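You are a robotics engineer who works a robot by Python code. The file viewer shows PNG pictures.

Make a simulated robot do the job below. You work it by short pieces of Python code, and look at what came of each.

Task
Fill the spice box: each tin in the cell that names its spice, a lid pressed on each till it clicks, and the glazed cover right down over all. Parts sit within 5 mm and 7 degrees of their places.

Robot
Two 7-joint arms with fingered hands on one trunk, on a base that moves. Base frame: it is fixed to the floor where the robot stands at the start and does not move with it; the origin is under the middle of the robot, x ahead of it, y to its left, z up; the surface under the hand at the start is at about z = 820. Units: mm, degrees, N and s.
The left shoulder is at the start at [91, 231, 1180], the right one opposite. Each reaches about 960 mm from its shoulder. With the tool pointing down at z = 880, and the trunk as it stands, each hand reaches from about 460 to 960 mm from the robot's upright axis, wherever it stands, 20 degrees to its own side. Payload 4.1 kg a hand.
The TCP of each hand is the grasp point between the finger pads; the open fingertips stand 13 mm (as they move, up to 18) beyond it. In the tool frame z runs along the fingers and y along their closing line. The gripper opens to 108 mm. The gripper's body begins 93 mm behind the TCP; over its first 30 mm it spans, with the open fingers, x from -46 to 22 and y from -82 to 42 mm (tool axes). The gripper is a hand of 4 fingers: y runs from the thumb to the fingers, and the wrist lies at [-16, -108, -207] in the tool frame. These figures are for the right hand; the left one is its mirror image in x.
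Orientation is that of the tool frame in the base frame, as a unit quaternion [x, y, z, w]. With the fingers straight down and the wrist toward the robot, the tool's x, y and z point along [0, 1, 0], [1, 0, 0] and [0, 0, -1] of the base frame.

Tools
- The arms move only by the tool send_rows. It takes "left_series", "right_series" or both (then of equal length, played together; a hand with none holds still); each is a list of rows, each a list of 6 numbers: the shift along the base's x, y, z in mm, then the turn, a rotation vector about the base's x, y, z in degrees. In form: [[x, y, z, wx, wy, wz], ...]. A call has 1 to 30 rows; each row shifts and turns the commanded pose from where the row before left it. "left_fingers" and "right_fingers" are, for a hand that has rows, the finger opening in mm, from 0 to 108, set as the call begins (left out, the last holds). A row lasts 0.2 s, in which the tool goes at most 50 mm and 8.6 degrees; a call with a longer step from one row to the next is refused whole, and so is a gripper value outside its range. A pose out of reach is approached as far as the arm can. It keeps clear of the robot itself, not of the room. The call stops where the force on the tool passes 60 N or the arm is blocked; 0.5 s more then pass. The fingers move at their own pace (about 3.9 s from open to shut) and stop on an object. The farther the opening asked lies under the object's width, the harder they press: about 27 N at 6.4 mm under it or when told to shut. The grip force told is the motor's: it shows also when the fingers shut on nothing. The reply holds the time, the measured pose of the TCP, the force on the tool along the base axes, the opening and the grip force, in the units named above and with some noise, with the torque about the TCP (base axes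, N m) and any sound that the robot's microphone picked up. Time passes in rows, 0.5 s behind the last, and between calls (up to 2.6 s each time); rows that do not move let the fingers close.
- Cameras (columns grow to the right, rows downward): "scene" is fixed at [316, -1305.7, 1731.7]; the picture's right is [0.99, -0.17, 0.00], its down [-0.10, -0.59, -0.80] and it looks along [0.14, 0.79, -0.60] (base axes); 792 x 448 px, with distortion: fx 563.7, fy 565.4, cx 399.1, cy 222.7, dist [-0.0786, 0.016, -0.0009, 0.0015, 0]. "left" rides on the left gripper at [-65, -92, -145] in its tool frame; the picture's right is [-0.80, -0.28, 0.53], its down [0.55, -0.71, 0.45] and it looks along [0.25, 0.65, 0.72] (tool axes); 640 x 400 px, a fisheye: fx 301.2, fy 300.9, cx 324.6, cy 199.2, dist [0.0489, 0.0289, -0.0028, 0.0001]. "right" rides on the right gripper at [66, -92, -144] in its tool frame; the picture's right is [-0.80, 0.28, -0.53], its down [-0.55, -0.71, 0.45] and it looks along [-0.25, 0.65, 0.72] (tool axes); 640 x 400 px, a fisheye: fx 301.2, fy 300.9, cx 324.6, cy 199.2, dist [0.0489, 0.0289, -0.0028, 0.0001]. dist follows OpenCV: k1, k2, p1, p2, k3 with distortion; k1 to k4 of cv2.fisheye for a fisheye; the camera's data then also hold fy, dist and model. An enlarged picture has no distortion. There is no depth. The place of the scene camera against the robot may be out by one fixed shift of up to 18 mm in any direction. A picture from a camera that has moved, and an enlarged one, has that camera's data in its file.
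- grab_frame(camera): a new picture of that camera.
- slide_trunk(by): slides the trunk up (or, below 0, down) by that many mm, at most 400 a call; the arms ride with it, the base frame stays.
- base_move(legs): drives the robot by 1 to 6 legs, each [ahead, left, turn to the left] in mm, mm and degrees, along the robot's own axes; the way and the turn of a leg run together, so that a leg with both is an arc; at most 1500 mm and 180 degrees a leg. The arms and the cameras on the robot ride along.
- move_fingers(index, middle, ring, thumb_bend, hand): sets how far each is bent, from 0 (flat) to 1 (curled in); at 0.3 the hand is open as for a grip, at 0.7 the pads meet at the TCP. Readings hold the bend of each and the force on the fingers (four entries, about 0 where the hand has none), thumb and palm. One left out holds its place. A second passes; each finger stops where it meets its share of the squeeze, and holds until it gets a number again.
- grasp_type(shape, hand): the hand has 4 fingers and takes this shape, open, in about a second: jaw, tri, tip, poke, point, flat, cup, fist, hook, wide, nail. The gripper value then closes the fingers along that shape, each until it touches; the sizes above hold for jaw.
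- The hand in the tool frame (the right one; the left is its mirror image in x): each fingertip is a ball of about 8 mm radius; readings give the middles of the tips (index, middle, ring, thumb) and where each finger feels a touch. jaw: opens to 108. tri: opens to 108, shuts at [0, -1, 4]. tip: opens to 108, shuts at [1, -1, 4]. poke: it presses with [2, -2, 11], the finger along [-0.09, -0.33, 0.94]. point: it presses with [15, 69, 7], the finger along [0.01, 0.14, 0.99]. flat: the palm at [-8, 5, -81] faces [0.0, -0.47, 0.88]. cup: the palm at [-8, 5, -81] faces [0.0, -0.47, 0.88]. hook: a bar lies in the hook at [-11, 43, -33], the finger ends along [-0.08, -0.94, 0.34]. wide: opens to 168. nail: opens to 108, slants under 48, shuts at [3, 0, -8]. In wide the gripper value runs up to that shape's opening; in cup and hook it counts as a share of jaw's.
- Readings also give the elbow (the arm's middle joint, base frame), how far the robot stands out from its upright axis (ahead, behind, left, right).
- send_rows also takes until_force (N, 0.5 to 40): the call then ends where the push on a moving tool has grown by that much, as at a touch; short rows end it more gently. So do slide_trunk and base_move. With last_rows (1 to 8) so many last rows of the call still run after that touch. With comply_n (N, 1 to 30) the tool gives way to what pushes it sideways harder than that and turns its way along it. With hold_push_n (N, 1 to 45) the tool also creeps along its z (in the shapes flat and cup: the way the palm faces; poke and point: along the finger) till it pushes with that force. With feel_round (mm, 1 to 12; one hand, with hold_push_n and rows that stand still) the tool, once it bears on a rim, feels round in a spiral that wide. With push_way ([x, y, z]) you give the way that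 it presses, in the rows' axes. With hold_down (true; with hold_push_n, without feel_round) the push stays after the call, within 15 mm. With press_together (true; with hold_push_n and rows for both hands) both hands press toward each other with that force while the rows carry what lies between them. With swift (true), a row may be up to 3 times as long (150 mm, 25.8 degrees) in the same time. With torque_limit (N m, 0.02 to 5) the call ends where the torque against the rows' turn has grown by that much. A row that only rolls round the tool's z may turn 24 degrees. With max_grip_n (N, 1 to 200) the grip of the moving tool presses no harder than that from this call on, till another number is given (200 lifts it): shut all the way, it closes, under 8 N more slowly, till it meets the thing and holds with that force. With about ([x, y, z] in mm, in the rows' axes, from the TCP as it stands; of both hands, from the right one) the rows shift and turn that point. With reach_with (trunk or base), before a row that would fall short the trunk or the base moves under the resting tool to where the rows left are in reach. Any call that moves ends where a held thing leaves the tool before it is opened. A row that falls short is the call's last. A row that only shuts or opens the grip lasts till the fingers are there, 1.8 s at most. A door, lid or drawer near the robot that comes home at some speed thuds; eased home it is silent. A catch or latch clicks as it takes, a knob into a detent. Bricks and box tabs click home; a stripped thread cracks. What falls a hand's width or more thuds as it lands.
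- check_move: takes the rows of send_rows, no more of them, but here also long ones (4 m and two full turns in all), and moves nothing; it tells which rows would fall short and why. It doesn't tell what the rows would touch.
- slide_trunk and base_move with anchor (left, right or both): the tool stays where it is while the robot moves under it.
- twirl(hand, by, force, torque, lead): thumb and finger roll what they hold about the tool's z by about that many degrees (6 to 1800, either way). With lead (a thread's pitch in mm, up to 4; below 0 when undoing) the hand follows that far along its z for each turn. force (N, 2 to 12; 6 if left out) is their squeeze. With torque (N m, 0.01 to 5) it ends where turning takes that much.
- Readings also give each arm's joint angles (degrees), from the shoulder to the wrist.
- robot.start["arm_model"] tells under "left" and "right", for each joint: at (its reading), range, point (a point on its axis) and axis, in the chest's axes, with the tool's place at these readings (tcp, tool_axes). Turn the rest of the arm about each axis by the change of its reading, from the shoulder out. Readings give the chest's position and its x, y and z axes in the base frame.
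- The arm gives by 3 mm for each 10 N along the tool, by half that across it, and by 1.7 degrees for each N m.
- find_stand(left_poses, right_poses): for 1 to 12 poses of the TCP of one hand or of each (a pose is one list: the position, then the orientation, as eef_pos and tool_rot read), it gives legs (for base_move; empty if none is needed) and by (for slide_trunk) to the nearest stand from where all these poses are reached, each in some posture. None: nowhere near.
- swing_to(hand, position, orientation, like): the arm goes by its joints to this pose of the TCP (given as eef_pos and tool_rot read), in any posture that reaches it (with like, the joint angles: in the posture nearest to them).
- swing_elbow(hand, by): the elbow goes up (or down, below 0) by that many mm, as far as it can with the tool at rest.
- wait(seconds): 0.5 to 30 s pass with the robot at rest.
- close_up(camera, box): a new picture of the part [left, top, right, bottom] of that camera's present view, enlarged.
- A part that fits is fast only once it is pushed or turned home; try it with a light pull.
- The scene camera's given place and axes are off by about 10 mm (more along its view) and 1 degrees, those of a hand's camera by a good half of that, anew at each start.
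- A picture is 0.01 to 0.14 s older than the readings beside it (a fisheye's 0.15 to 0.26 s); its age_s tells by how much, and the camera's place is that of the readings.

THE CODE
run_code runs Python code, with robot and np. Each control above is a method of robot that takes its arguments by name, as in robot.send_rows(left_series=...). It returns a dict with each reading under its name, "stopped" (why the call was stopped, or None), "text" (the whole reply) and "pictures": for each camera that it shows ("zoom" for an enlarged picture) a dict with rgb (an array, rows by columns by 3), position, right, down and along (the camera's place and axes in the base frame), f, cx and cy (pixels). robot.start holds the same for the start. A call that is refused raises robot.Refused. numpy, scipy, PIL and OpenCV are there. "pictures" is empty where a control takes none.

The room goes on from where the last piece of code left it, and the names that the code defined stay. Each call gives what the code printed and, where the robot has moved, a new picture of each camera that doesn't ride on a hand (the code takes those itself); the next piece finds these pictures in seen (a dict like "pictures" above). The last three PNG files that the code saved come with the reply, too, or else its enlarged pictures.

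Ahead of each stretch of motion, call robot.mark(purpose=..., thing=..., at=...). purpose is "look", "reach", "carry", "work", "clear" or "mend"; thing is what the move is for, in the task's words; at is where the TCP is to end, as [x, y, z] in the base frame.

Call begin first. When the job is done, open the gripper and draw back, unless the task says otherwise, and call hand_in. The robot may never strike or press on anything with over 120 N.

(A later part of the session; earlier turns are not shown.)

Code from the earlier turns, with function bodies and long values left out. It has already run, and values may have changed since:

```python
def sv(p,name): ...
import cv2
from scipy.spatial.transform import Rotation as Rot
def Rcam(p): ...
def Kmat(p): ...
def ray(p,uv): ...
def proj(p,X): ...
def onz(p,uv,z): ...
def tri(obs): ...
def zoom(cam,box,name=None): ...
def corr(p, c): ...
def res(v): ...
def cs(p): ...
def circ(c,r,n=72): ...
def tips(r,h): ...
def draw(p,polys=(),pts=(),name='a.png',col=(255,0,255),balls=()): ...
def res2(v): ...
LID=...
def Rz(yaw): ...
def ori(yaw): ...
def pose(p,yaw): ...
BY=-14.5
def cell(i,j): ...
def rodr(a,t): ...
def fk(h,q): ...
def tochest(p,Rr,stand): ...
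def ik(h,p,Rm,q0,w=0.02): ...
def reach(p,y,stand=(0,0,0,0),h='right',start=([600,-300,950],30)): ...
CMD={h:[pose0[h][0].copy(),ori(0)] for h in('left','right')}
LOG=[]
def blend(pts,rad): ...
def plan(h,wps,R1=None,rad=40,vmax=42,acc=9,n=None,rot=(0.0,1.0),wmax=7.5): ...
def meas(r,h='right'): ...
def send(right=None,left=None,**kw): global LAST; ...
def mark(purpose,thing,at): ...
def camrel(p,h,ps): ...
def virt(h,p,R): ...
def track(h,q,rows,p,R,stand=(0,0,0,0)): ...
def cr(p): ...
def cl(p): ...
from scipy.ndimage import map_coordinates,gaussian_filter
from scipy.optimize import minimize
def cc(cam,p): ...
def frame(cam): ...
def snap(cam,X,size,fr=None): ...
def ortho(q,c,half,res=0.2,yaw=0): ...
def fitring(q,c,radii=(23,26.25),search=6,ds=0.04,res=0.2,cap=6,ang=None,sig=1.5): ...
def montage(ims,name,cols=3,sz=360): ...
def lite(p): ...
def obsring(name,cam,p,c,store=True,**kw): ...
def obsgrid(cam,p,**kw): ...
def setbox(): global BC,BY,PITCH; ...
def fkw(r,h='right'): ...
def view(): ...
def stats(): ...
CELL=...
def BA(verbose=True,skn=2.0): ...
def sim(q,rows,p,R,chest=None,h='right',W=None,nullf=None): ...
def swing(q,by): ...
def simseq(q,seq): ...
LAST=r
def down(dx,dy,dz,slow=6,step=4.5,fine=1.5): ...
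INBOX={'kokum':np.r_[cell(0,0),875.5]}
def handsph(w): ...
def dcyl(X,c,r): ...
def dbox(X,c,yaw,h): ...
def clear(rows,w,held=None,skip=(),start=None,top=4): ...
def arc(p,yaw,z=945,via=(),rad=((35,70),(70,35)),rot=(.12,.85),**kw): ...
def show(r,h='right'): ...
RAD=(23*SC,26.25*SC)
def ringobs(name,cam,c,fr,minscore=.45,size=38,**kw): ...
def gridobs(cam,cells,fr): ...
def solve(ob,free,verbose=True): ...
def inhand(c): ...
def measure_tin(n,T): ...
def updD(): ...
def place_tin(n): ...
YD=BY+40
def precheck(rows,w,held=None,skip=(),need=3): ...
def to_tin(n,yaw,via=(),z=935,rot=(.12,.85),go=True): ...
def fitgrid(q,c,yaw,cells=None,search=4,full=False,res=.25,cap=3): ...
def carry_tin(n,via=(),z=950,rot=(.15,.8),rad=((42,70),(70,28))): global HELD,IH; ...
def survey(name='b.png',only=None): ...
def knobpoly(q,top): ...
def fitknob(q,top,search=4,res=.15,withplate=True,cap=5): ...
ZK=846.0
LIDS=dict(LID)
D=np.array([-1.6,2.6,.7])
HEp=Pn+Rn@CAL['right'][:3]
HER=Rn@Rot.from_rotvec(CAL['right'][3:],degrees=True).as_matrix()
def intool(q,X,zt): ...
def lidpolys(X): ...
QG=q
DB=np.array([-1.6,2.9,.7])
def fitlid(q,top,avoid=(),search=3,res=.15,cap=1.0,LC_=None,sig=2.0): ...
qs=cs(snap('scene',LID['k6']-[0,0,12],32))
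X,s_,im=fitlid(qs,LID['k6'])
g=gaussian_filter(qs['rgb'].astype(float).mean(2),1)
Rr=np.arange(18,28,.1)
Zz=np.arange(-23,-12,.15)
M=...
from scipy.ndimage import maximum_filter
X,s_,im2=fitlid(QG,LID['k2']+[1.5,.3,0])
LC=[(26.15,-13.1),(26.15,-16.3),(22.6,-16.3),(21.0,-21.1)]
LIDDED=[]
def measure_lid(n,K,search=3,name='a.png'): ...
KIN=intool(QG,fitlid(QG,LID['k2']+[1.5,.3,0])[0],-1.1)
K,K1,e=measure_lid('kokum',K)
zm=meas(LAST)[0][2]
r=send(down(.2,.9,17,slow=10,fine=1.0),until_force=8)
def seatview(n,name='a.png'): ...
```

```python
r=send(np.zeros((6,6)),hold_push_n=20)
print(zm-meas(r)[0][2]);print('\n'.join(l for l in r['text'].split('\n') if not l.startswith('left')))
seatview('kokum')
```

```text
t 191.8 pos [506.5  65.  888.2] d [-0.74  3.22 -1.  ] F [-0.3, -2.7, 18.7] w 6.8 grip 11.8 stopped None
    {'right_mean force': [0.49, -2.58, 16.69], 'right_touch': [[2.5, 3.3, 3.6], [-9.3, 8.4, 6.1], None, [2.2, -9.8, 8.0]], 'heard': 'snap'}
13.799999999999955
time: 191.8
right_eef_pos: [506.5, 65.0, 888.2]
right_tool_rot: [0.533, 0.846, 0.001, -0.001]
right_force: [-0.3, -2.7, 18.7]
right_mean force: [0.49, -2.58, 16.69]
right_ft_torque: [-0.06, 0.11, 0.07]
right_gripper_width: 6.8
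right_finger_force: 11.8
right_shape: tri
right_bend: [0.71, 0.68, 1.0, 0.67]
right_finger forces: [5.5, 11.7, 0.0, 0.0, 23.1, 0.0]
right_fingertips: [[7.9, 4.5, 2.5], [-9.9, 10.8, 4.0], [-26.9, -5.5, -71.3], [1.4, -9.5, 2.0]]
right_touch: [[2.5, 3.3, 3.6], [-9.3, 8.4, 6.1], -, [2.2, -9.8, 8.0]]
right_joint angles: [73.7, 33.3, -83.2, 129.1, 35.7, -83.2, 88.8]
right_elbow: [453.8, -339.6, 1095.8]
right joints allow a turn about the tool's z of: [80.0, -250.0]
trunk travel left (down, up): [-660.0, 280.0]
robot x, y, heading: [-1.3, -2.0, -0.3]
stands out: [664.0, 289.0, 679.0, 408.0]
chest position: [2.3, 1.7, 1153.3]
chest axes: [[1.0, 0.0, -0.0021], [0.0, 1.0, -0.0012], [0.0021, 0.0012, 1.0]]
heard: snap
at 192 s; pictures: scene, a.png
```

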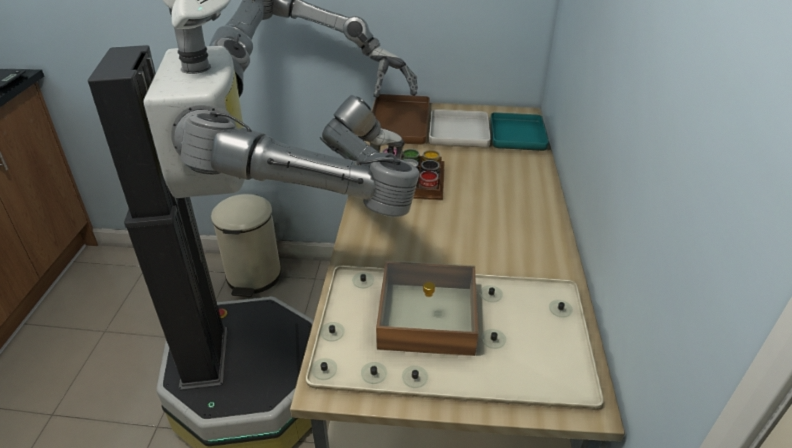

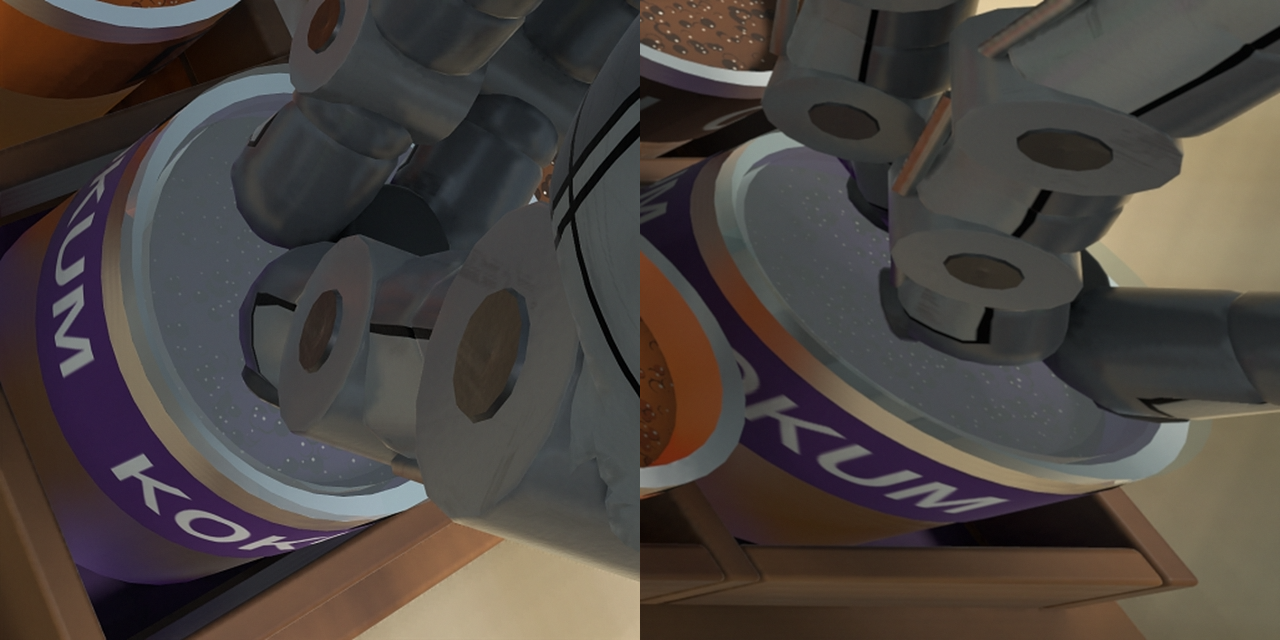

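```python
LIDDED.append('kokum');LIDS['on_kokum']=INBOX['kokum']+[0,0,16.3]
mark('clear','lid for the kokum tin',CMD['right'][0]+[0,0,4])
z1_=meas(LAST)[0][2]
r=send([[0,0,1.5,0,0,0]]*3,right_fingers=26);print(meas(r)[0][2]-z1_,r['chest position'])
CMD['right'][0][2]=meas(r)[0][2]-0.7-max(r['right_force'][2],0)*.3
KT=np.array([.5,1.2,0])
def hover_lid(k,yaw,via=(),z=930,rot=(.12,.85),rad=((28,70),(70,30)),pre=None,go=True,hz=40):
    tg=np.r_[LID[k][:2]-ori(yaw).apply(KT)[:2],ZK+hz]-D
    rows=arc(tg,yaw,via=via,z=z,rad=rad,rot=rot)
    precheck(np.r_[rows,[[0,0,-hz-1,0,0,0]]],26,skip=(k,LIDDED[-1],'on_'+LIDDED[-1]))
    if not go: return
    mark('reach','lid',np.r_[tg[:2],ZK]);r=send(rows);assert not r['stopped'];view()
hover_lid('k1',18)
```

```text
t 192.9 pos [506.6  66.  888.8] d [-0.64  4.22 -4.9 ] F [1.6, 0.1, 9.8] w 24.5 grip 0.1 stopped None
    {'right_touch': [[8.9, 15.4, 12.0], [-13.5, 16.5, 11.6], None, [3.5, -19.4, 12.0]]}
0.599999999999909 [3.9, 1.8, 1153.7]
23 rows; every row is in reach ; clear [(5.8, 'dal'), (8.4, 'cumin'), (19.8, 'salt'), (25.4, 'box')] ; elbow z 1095; margin 12 j4 [ 67.  55. -68.  46. 102. -45. -21.]
t 198.4 pos [ 815.3 -489.4  885.9] d [-1.47  3.31  0.6 ] F [-0.6, -0.4, 0.0] w 26.8 grip 0.0 stopped None
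at 198 s; pictures: scene
```

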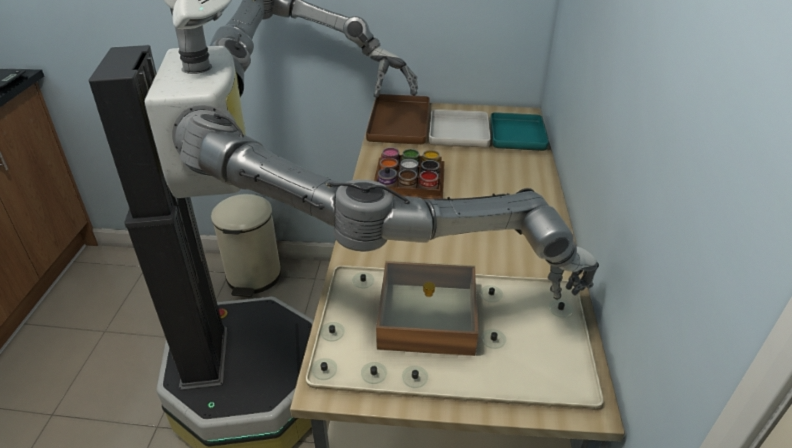

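```python
def checklids(names=None,name='b.png'):
    ims=[];frs={c:frame(c) for c in('scene','left')}
    for n in names or LIDDED[-1:]:
        T=INBOX[n];L=[]
        for cam in('scene','left'):
            q=cc(cam,snap(cam,T+[0,0,5],38,frs[cam]));X,s_,sco,im=fitring(q,T,radii=RAD,search=4,ds=.01)
            if cam=='scene':
                if sco>.35: T=X
            else: q=dict(q);q['position']=q['position']+T-X
            Y,a,im2=fitknob(q,T+[0,0,16.3]);L.append((q,proj(q,Y)[0]));ims+=[im,im2]
        Y,e=tri(L);print('lid on',n,'knob minus rim',Y-T,'miss %.1f'%e[0],'tin in cell',Rz(-BY).apply(T-[*cell(*CELL[n]),0])[:2])
    montage(ims,name,4 if len(ims)<9 else 8,330 if len(ims)<9 else 220)
def take_lid(k):
    global KIN
    q=cr(snap('right',LID[k]-[0,0,10],38));X,a,im=fitknob(q,LID[k],search=7);hz=meas(LAST)[0][2]-ZK
    kt=intool(q,X,hz);print('knob',X-LID[k],round(a,2),'in tool',kt);montage([im],'c.png')
    assert a>.6 and np.linalg.norm((kt-KT)[:2])<6,'lid moved?'
    dv=CMD['right'][1].apply(np.r_[(kt-KT)[:2],0])*.8
    r=send(down(dv[0],dv[1],hz+5,slow=7.5,step=5),until_force=2.5)
    CMD['right'][0][2]=meas(r)[0][2]-0.7
    assert abs(meas(r)[0][2]-845)<3.5,'height?'
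    q=cr(snap('right',LID[k]-[0,0,5],40));X,a,im2=fitknob(q,LID[k],search=7);kt=intool(q,X,-1.1);print('knob',X-LID[k],round(a,2),'in tool',kt);montage([im,im2],'c.png')
    assert a>.6 and np.linalg.norm((kt-KT)[:2])<3.5,'lid moved?'
    r=send(np.zeros((1,6)),right_fingers=0,max_grip_n=12);print(r['right_fingertips'],r['right_finger forces']);LIDS.pop(k)
    q=cr(snap('right',LID[k]-[0,0,10],38));X,a,im3=fitlid(q,X);KIN=intool(q,X,-1.1);print('held',KIN,round(a,2));montage([im,im2,im3],'c.png')
    assert 2<r['right_gripper_width']<14
def carry_lid(n,via=(),z=940,rot=(.15,.85),rad=((60,70),(70,24))):
    global K,K1,EM
    tg=np.r_[INBOX[n][:2]-ori(YD).apply(KIN)[:2],902]-DB
    rows=arc(tg,YD,z=z,via=via,rad=rad,rot=rot)
    precheck(rows,14,held=(19,26.5),skip=(n,))
    mark('carry','lid for the %s tin'%n,np.r_[tg[:2],891]);r=send(rows);assert not r['stopped'];print(r['right_finger forces'],r['right_joint angles'])
    K,K1,EM=measure_lid(n,meas(r)[0]+ori(YD).apply(KIN))
DB=np.array([-1.7,2.6,.7])
checklids();take_lid('k1');carry_lid('cumin')
```

```text
lid on kokum knob minus rim [ 0.03  0.08 16.37] miss 0.0 tin in cell [0.75 0.74]
knob [0.42 3.99 0.  ] 1.24 in tool [ 2.07  1.13 39.9 ]
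t 201.7 pos [ 814.7 -488.   846.5] d [-1.63  3.53  6.1 ] F [-0.3, -0.8, 0.7] w 26.4 grip 0.0 stopped stopped in row 14 (right hand): the force on the tool changed by as much as was asked; the commanded pose now lies on the row's line, as far along as the tool got
    {'right_touch': [[12.0, 20.7, 12.7], None, None, None]}
knob [0.04 1.79 0.  ] 1.16 in tool [ 0.28  1.37 -1.1 ]
t 203.8 pos [ 815.8 -489.7  844.2] d [-0.53  1.83 -1.6 ] F [-0.3, -0.4, 0.7] w 7.5 grip 11.5 stopped None
    {'right_mean force': [0.23, -0.1, 0.93], 'right_touch': [[6.6, 4.4, 4.3], [-4.3, 1.1, 2.1], None, [2.3, -7.2, 1.7]]}
[[9.6, 8.4, 4.1], [-8.9, 2.1, 2.8], [-26.6, -7.9, -65.6], [0.0, -13.4, 2.1]] [7.5, 2.4, 0.1, 0.1, 7.0, 0.0]
held [ 2.5  -0.41 -1.1 ] 0.89
21 rows; every row is in reach ; clear [(10.4, 'chilli'), (10.7, 'kokum'), (12.9, 'salt'), (27.3, 'on_kokum')] ; elbow z 1113; margin 19 j4 [ 75.  38. -81. 122.  40. -75.  81.]
t 209.2 pos [567.4  42.9 900. ] d [-1.46  1.6  -1.3 ] F [0.3, -1.2, 0.2] w 2.1 grip 8.1 stopped None
    {'right_touch': [[7.0, 3.5, 4.9], [-4.1, 0.3, 3.6], None, [1.9, -8.0, 3.0]]}
[8.1, 1.6, 0.0, 0.1, 6.7, 0.1] [74.4, 37.4, -80.1, 122.6, 40.3, -76.1, 80.8]
right rim [-0.18  0.63] 0.994 0.65 lid [-2.17 -0.19 25.47] moved [-1.61  0.28] 0.80
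left rim [0.07 2.16] 0.993 0.91 lid [-1.63  1.28 25.47] moved [0.54 1.48] 0.92
lid minus tin [-1.33 -0.34 24.21] miss [0.01 0.01]
at 209 s; pictures: scene, b.png, c.png, a.png
```

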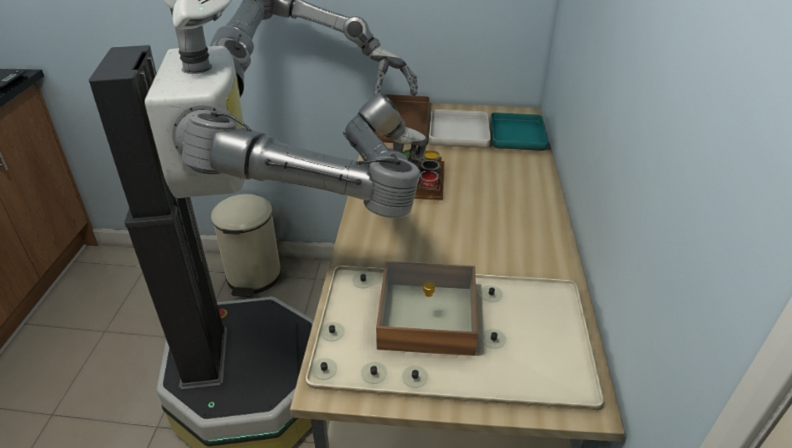

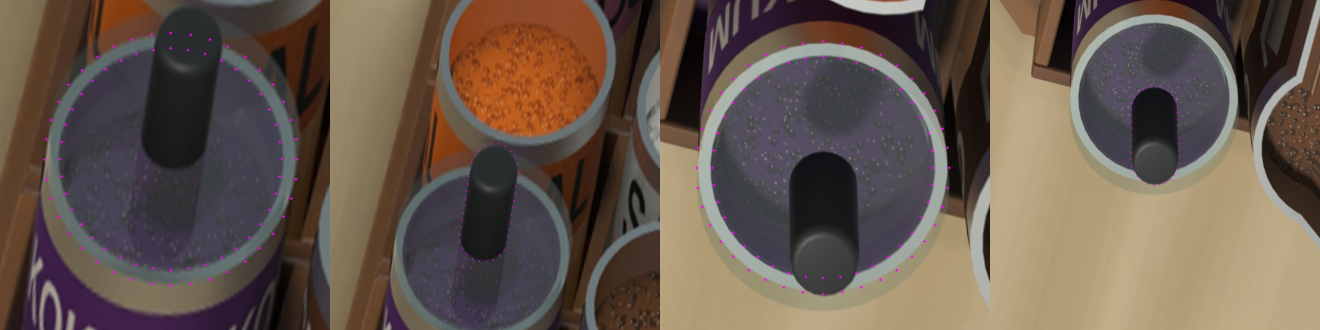

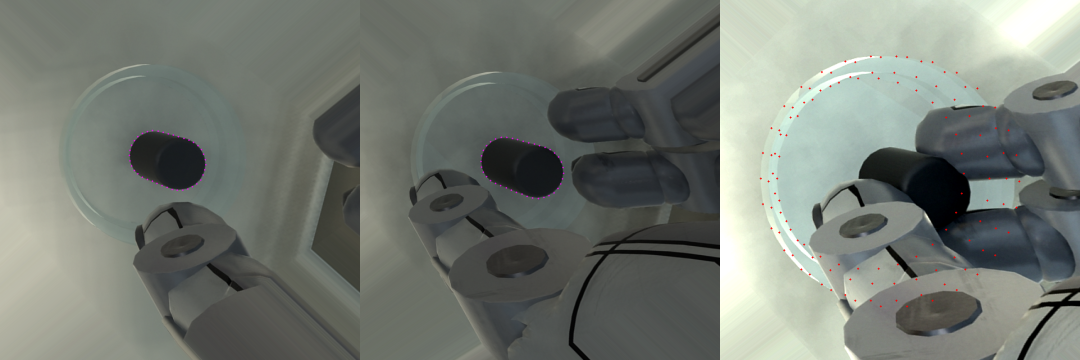

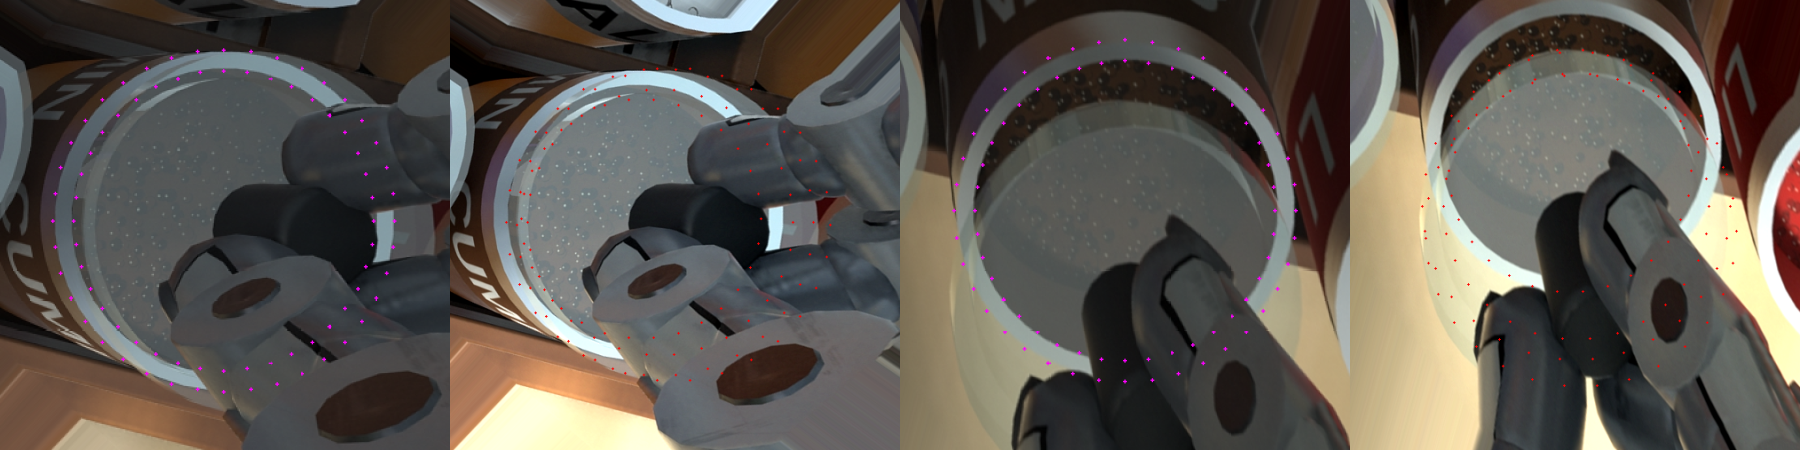

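```python
def press_lid(n):
    dx,dy=(INBOX[n]-K)[:2];dz=K[2]-INBOX[n][2]-16.3;zm=meas(LAST)[0][2]
    assert np.hypot(dx,dy)<5 and EM<.6 and 6<dz<16
    mark('work','lid for the %s tin'%n,np.r_[CMD['right'][0][:2]+[dx,dy],889])
    rows=down(dx,dy,dz+5,slow=7.5,fine=1.25)
    rows[0,2],rows[1,2]=-1,-2;rows=np.r_[rows[:2],[[0,0,-1.5,0,0,0]],rows[2:]]
    r=send(rows,until_force=4);CMD['right'][0][2]=meas(r)[0][2]-0.7
    went=zm-meas(r)[0][2];print('went %.1f expected %.1f'%(went,dz));seatview(n)
    assert abs(went-dz)<2.6,'not seated'
    heard=r.get('heard')
    r=send(np.zeros((5,6)),hold_push_n=20);heard=heard or r.get('heard')
    assert heard and 'snap' in str(heard),'no snap'
    release_lid(n)
def release_lid(n):
    LIDDED.append(n);LIDS['on_'+n]=INBOX[n]+[0,0,16.3]
    mark('clear','lid for the %s tin'%n,CMD['right'][0]+[0,0,2])
    r=send([[0,0,3.5,0,0,0],[0,0,3.5,0,0,0],[0,0,2,0,0,0]],right_fingers=26)
    CMD['right'][0][2]=meas(r)[0][2]-0.7-max(r['right_force'][2],0)*.3
press_lid('cumin')
for y,via in((76,[(690,-330)]),(60,[(690,-330)]),(45,[(700,-330)])):
    try: hover_lid('k3',y,via=via,go=False,hz=45,z=935)
    except AssertionError as e: print(e)
```

```text
t 211.7 pos [570.7  43.7 891.6] d [0.52 2.06 3.21] F [0.5, -0.8, 1.0] w 3.1 grip 12.3 stopped stopped in row 10 (right hand): the force on the tool changed by as much as was asked; the commanded pose now lies on the row's line, as far along as the tool got
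    {'right_touch': [[7.0, 2.3, 5.6], [-4.3, -0.9, 2.2], None, [1.7, -7.7, 3.4]]}
went 8.4 expected 7.9
t 213.2 pos [569.6  44.8 889.1] d [-0.58  3.16 -1.8 ] F [-0.8, -1.8, 22.1] w 2.8 grip 12.2 stopped None
    {'right_mean force': [0.76, -1.06, 15.9], 'right_touch': [[7.6, 6.1, 8.0], [-3.9, -1.3, 1.2], None, [1.5, -11.5, 5.9]], 'heard': 'snap'}
t 214.3 pos [569.2  44.5 889.1] d [ -0.98   2.86 -10.8 ] F [-0.6, -0.7, 1.2] w 23.3 grip 0.0 stopped None
    {'right_touch': [[10.9, 19.7, 13.4], None, None, None]}
19 rows; every row is in reach ; clear [(5.5, 'chilli'), (11.4, 'salt'), (19.2, 'kokum'), (20.8, 'mustard')] ; elbow z 1102; margin 19 j4 [ 61.  67. -64.  69. 124. -67. -71.]
19 rows; every row is in reach ; clear [(5.5, 'chilli'), (11.4, 'salt'), (19.2, 'kokum'), (20.8, 'mustard')] ; elbow z 1102; margin 19 j4 [ 60.  72. -67.  79. 119. -53. -53.]
19 rows; every row is in reach ; clear [(5.5, 'chilli'), (11.4, 'cover'), (11.4, 'salt'), (19.2, 'kokum')] ; elbow z 1102; margin 19 j4 [ 60.  76. -71.  89. 108. -41. -29.]
at 214 s; pictures: scene, a.png
```

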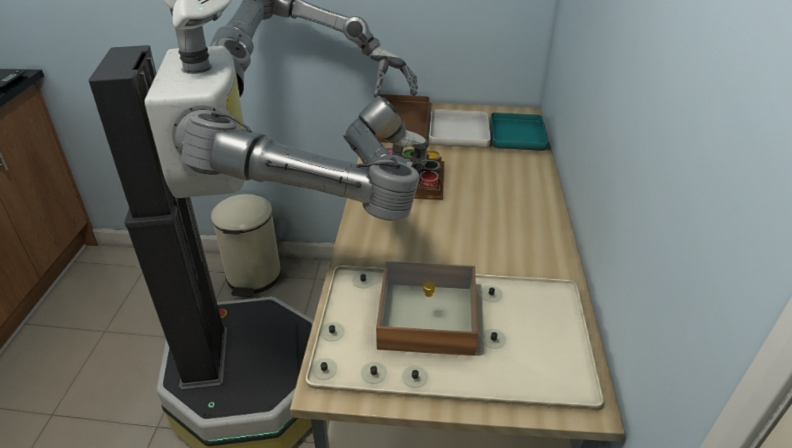

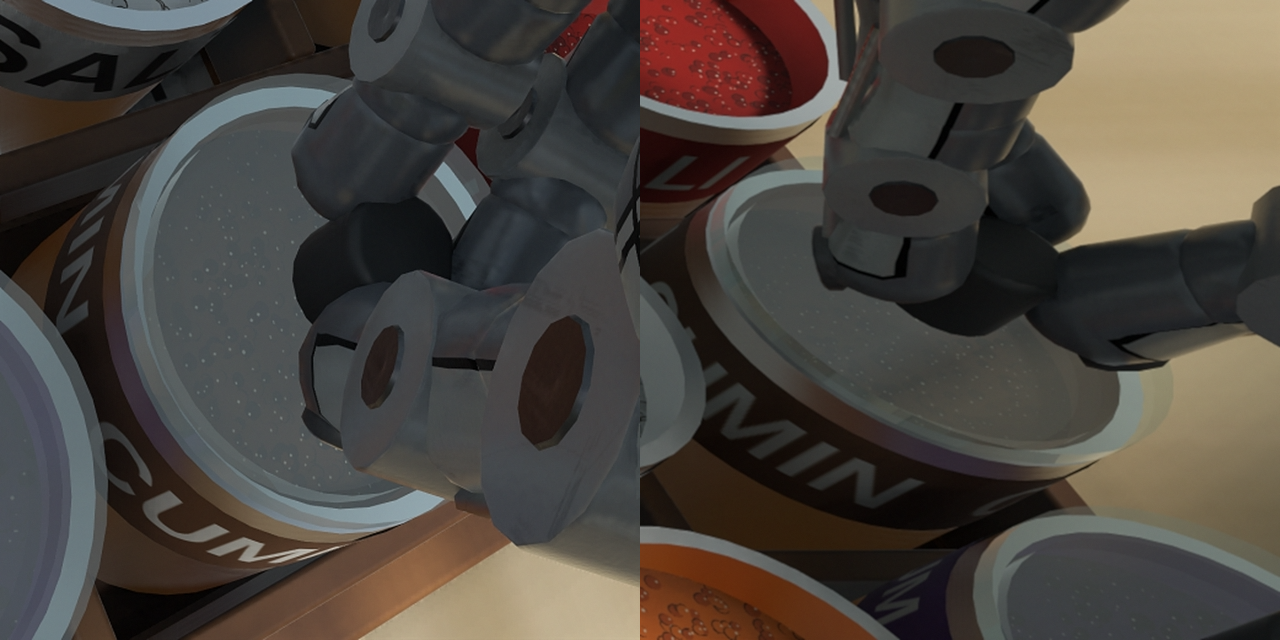

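```python
KT=np.array([-.8,1.2,0]);D=np.array([-1.4,1.8,.7]);DB=np.array([-2.2,2.4,.7])
hover_lid('k3',60,via=[(690,-330)],hz=45,z=935)
checklids();take_lid('k3');carry_lid('chilli',via=[(695,-330)],z=940,rad=((45,70),(70,24)))
```

```text
19 rows; every row is in reach ; clear [(5.2, 'chilli'), (12.0, 'salt'), (19.8, 'kokum'), (20.6, 'cover')] ; elbow z 1102; margin 19 j4 [ 60.  72. -67.  80. 119. -53. -52.]
t 219.0 pos [ 673.4 -417.7  893.2] d [-2.44  2.25  2.9 ] F [-0.8, 0.0, 0.3] w 28.2 grip 0.0 stopped None
lid on cumin knob minus rim [ 0.01  0.27 16.13] miss 0.0 tin in cell [ 0.15 -0.21]
knob [0.79 2.18 0.  ] 1.42 in tool [-1.69  2.27 47.2 ]
t 222.5 pos [ 677.1 -416.4  843.8] d [0.21 3.16 5.7 ] F [0.3, -0.1, -0.4] w 23.7 grip 9.5 stopped stopped in row 15 (right hand): the force on the tool changed by as much as was asked; the commanded pose now lies on the row's line, as far along as the tool got
    {'right_touch': [[3.3, 9.0, 3.7], None, None, [1.1, -1.5, 1.5]]}
knob [1.96 1.8  0.  ] 0.83 in tool [ 0.29  1.52 -1.1 ]
t 223.2 pos [ 675.9 -417.1  844.2] d [-0.99  2.46  1.1 ] F [-0.1, -0.2, 0.6] w 18.9 grip 5.2 stopped None
    {'right_mean force': [-0.14, 0.1, 0.13]}
[[9.6, 13.0, 3.4], [-8.1, 15.2, 3.0], [-26.8, -6.1, -69.9], [1.0, -11.8, 1.4]] [0.1, 0.1, 0.0, 0.1, 0.2, 0.0]
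held [-2.76  3.14 -1.1 ] 0.65
Traceback (most recent call last):
  File "code57", line 4, in <module>
    checklids();take_lid('k3');carry_lid('chilli',via=[(695,-330)],z=940,rad=((45,70),(70,24)))
                ~~~~~~~~^^^^^^
  File "code55", line 27, in take_lid
    assert 2<r['right_gripper_width']<14
           ^^^^^^^^^^^^^^^^^^^^^^^^^^^^^
AssertionError
at 223 s; pictures: scene, b.png, c.png
```

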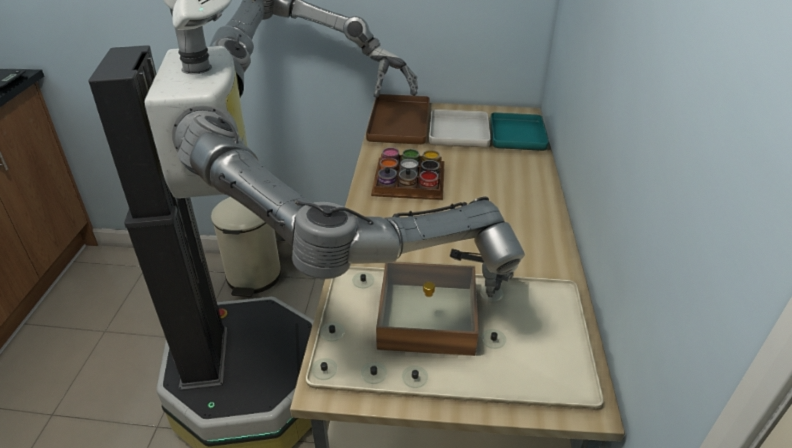

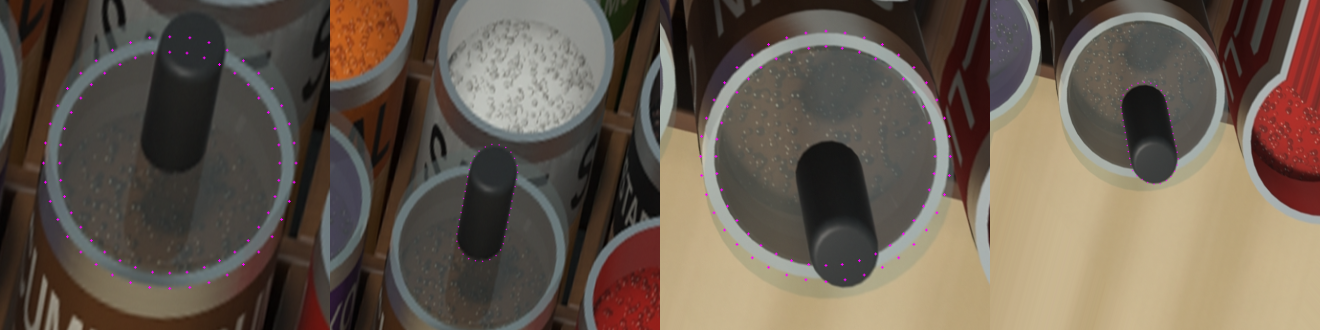

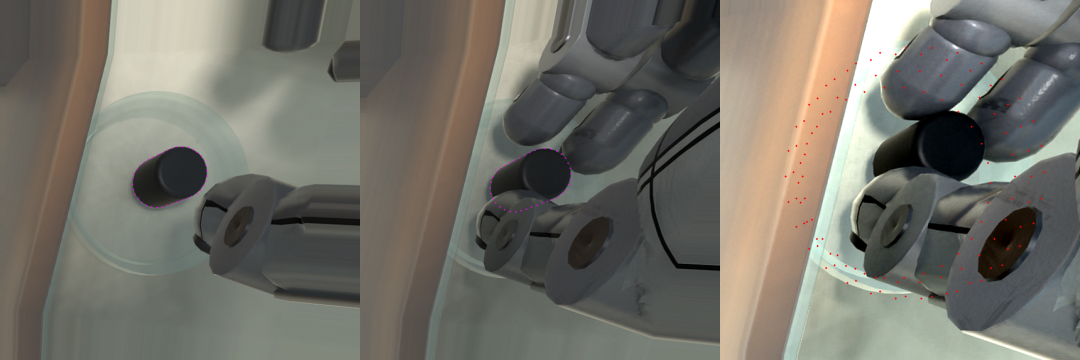

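```python
for l in LOG[-4:]: print(l[0]['time'],l[0]['right_fingertips'],l[0]['right_bend'],l[0]['right_finger forces'])
r=send(np.zeros((2,6)));print(r['right_fingertips'],r['right_finger forces'])
q=cr(snap('right',LID['k3']-[0,0,10],38));X,a,im3=fitlid(q,LID['k3']+[1,1.5,0]);KIN=intool(q,X,-1.1);print('held',KIN,round(a,2))
X2,a,im2=fitknob(q,X);print(intool(q,X2,-1.1),a)
montage([q['rgb'],im3,im2],'a.png',3,550);sv(snap('scene',LID['k3'],45),'b.png')
```

```text
214.3 [[9.7, 18.9, 4.3], [-9.6, 14.4, 1.5], [-27.1, -6.5, -66.1], [-1.0, -24.4, 2.9]] [0.62, 0.66, 1.0, 0.58] [1.2, 0.0, 0.0, 0.0, 0.0, 0.0]
219.0 [[9.8, 21.0, 4.9], [-9.3, 21.4, 4.3], [-27.3, -8.7, -60.6], [-0.7, -21.1, 3.1]] [0.6, 0.6, 0.95, 0.6] [0.1, 0.0, 0.2, 0.1, 0.1, 0.0]
222.5 [[9.3, 14.7, 2.2], [-8.6, 14.8, 2.4], [-27.2, -7.8, -63.7], [0.8, -9.9, 0.3]] [0.67, 0.66, 0.98, 0.63] [0.6, 0.0, 0.0, 0.1, 0.6, 0.1]
223.2 [[9.6, 13.0, 3.4], [-8.1, 15.2, 3.0], [-26.8, -6.1, -69.9], [1.0, -11.8, 1.4]] [0.67, 0.66, 1.0, 0.63] [0.1, 0.1, 0.0, 0.1, 0.2, 0.0]
t 224.1 pos [ 675.9 -417.1  844.3] d [-0.99  2.46  1.2 ] F [0.0, 0.2, 0.3] w 14.0 grip 8.3 stopped None
    {'right_mean force': [0.16, -0.01, 0.23], 'right_touch': [[3.7, 8.7, 3.4], [-4.5, 8.6, 2.9], None, [0.0, -3.1, 2.3]]}
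[[9.0, 11.9, 3.0], [-8.9, 13.3, 3.6], [-26.5, -3.4, -70.0], [0.6, -10.5, 1.5]] [1.9, 1.8, 0.0, 0.0, 3.4, 0.0]
held [-0.62  2.63 -1.1 ] 0.71
[-0.03  2.45 -1.1 ] 0.5905437197439323
at 224 s; pictures: scene, a.png, b.png
```

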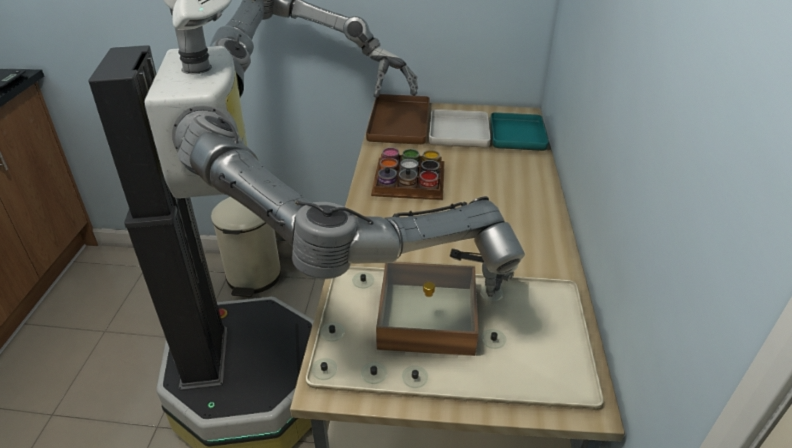

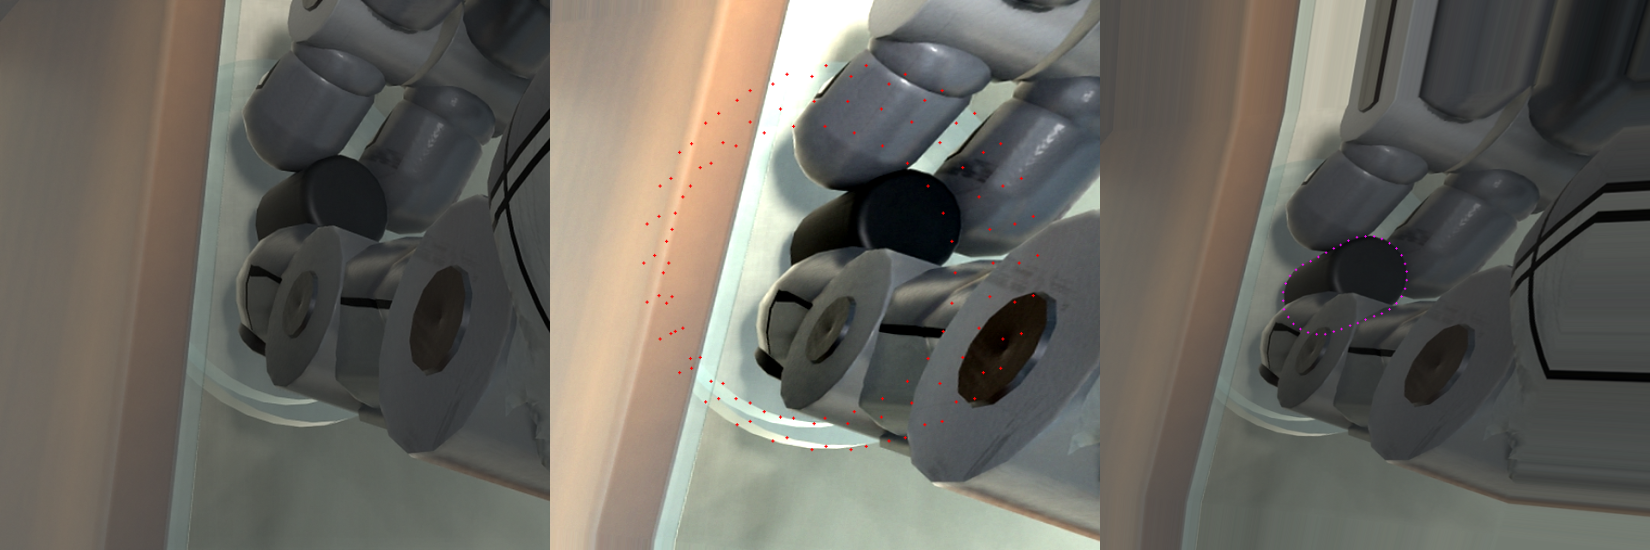

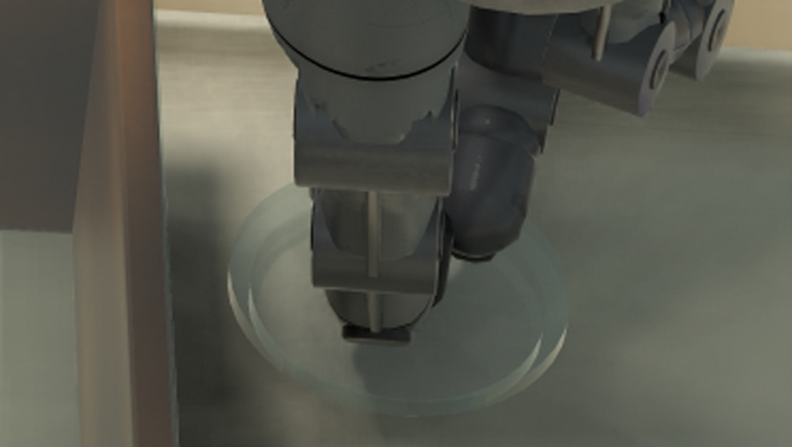

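```python
KIN=np.array([-.3,2.0,-1.1])
carry_lid('chilli',via=[(695,-330)],z=940,rad=((45,70),(70,24)))
```

```text
18 rows; every row is in reach ; clear [(9.2, 'cumin'), (12.6, 'mustard'), (15.3, 'cover'), (24.9, 'on_cumin')] ; elbow z 1126; margin 26 j4 [ 76.  39. -81. 114.  44. -68.  75.]
t 229.0 pos [622.5  30.7 903.8] d [-2.01  2.81  2.5 ] F [0.7, 0.3, -0.9] w 7.8 grip 11.9 stopped None
    {'right_touch': [[4.4, 7.0, 3.1], [-5.7, 6.7, 3.5], None, [0.4, -2.9, 3.1]]}
[5.0, 6.5, 0.1, 0.0, 9.5, 0.0] [76.3, 38.9, -80.2, 114.5, 43.8, -69.0, 74.8]
right rim [-0.79  0.9 ] 0.988 0.78 lid [ 0.44 -0.1  29.07] moved [ 0.38 -0.1 ] 0.99
left rim [-0.57  3.16] 0.994 0.91 lid [ 0.73  1.88 29.07] moved [0.3  1.99] 0.88
lid minus tin [ 1.52 -0.3  27.49] miss [0.03 0.03]
at 229 s; pictures: scene, a.png
```

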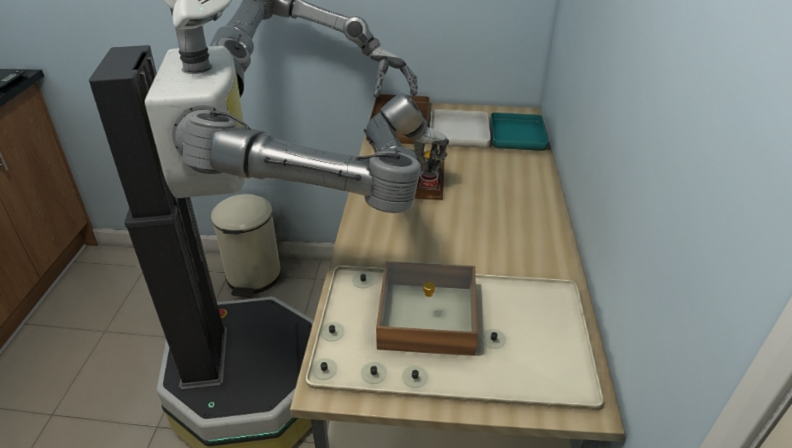

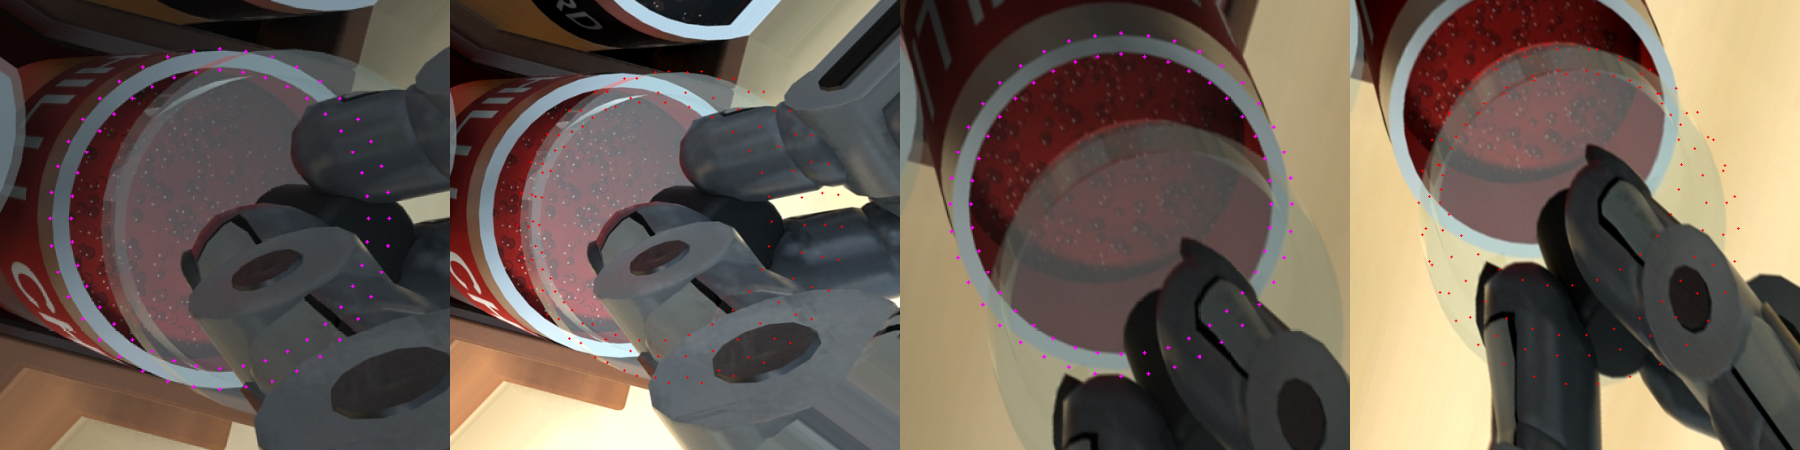

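```python
def fitlid3(qs,K0,T,cap=1.0):
    G=[]
    for q in qs:
        c=K0-[0,0,15];res=.15;im=ortho(q,c,38,res);m=(im.shape[0]-1)/2;f=np.sqrt(im.astype(float))*16
        gx=gaussian_filter(f,(2,2,0),order=(0,1,0));gy=-gaussian_filter(f,(2,2,0),order=(1,0,0));ok=np.ones(im.shape[:2],np.uint8)
        for r_ in RAD:
            a=(onz(q,proj(q,circ(T,r_,120)),c[2])-c)[:,:2];cv2.polylines(ok,[np.round(np.c_[m+a[:,0]/res,m-a[:,1]/res]).astype(np.int32)],True,0,9)
        G.append((q,c,gx*ok[...,None],gy*ok[...,None],im))
    n=240;t=np.linspace(0,2*np.pi,n,endpoint=False);M=np.concatenate([circ([0,0,z+18],r_,n) for r_,z in LC]);N=np.tile(np.c_[np.cos(t),np.sin(t)],(len(LC),1))
    def pts(v,q,c):
        X=K0-[0,0,18]+v[:3]+Rot.from_rotvec([v[3]/26,v[4]/26,0]).apply(M);o=q['position'];return (o+(X-o)*((c[2]-o[2])/(X[:,2]-o[2]))[:,None]-c)[:,:2]
    def sc_(v):
        s=0
        for q,c,gx,gy,_ in G:
            Pp=pts(v,q,c);co=[m-Pp[:,1]/res,m+Pp[:,0]/res]
            g=np.array([map_coordinates(gx[...,k],co,order=1)*N[:,0]+map_coordinates(gy[...,k],co,order=1)*N[:,1] for k in range(3)])
            s+=np.log1p(np.linalg.norm(np.clip(g,-4,4).reshape(3,-1,12).mean(2),axis=0)/cap).mean()
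        return s/2
    from scipy.optimize import differential_evolution
    o=differential_evolution(lambda v:-sc_(v),[(-2.5,2.5)]*3+[(-3,3)]*2,popsize=14,maxiter=70,tol=1e-3,seed=1,polish=False,x0=np.zeros(5));v=o.x;ims=[]
    for q,c,gx,gy,im in G:
        lo,hi=np.percentile(im,[1,99]);im=np.clip((im-lo)/(hi-lo)*255,0,255).astype(np.uint8)
        for a in pts(v,q,c)[::8]: cv2.circle(im,(int(round(m+a[0]/res)),int(round(m-a[1]/res))),1,(0,80,255),-1)
        ims.append(im)
    print('lid3: plug minus tin',K0+v[:3]-T,'tilt deg',np.degrees(v[3:]/26),'score %.3f from %.3f'%(-o.fun,sc_(np.zeros(5))))
    return K0+v[:3],np.degrees(v[3:]/26),ims
def measure_lid(n,K,search=3,name='a.png'):
    global TILT
    T=INBOX[n];ims=[];L=[]
    for cam in('right','left'):
        q=cc(cam,snap(cam,(K-[0,0,15]+T)/2,39))
        X,s_,sco,im=fitring(q,T,radii=RAD,search=5,ds=.03);ims.append(im)
        q=dict(q);q['position']=T+(q['position']-X)/(1+(s_-1)*.7)
        K0=K if cam=='left' or KIN is None else q['position']+Rcam(q)@HER.T@(KIN-HEp)
        if cam=='left': K0=L[0][2]
        Y,sl,im=fitlid(q,K0,avoid=[(T,RAD[0]),(T,RAD[1])],search=search if cam=='left' else 2.4)
        print(cam,'rim',(X-T)[:2],'%.3f %.2f'%(s_,sco),'lid',Y-T,'moved',(Y-K0)[:2],'%.2f'%sl)
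        L.append((q,proj(q,Y-[0,0,16])[0],Y))
    Y,e=tri([l[:2] for l in L]);Y=Y+[0,0,16];print('lid minus tin',Y-T,'miss',e)
    Y,TILT,im2=fitlid3([l[0] for l in L],Y,T);montage([ims[0],im2[0],ims[1],im2[1]],name,4,480)
    return Y,L[0][2],e[0]
K,K1,EM=measure_lid('chilli',K)
```

```text
right rim [-0.78  0.88] 0.989 0.77 lid [ 0.48 -0.11 29.  ] moved [ 0.39 -0.12] 0.97
left rim [-0.47  3.17] 0.992 0.92 lid [ 0.72  1.72 29.  ] moved [0.25 1.83] 0.88
lid minus tin [ 1.46 -0.29 27.56] miss [0.04 0.04]
lid3: plug minus tin [ 0.25 -0.25 27.65] tilt deg [-1.33  3.68] score 0.901 from 0.840
at 229 s; pictures: a.png
```

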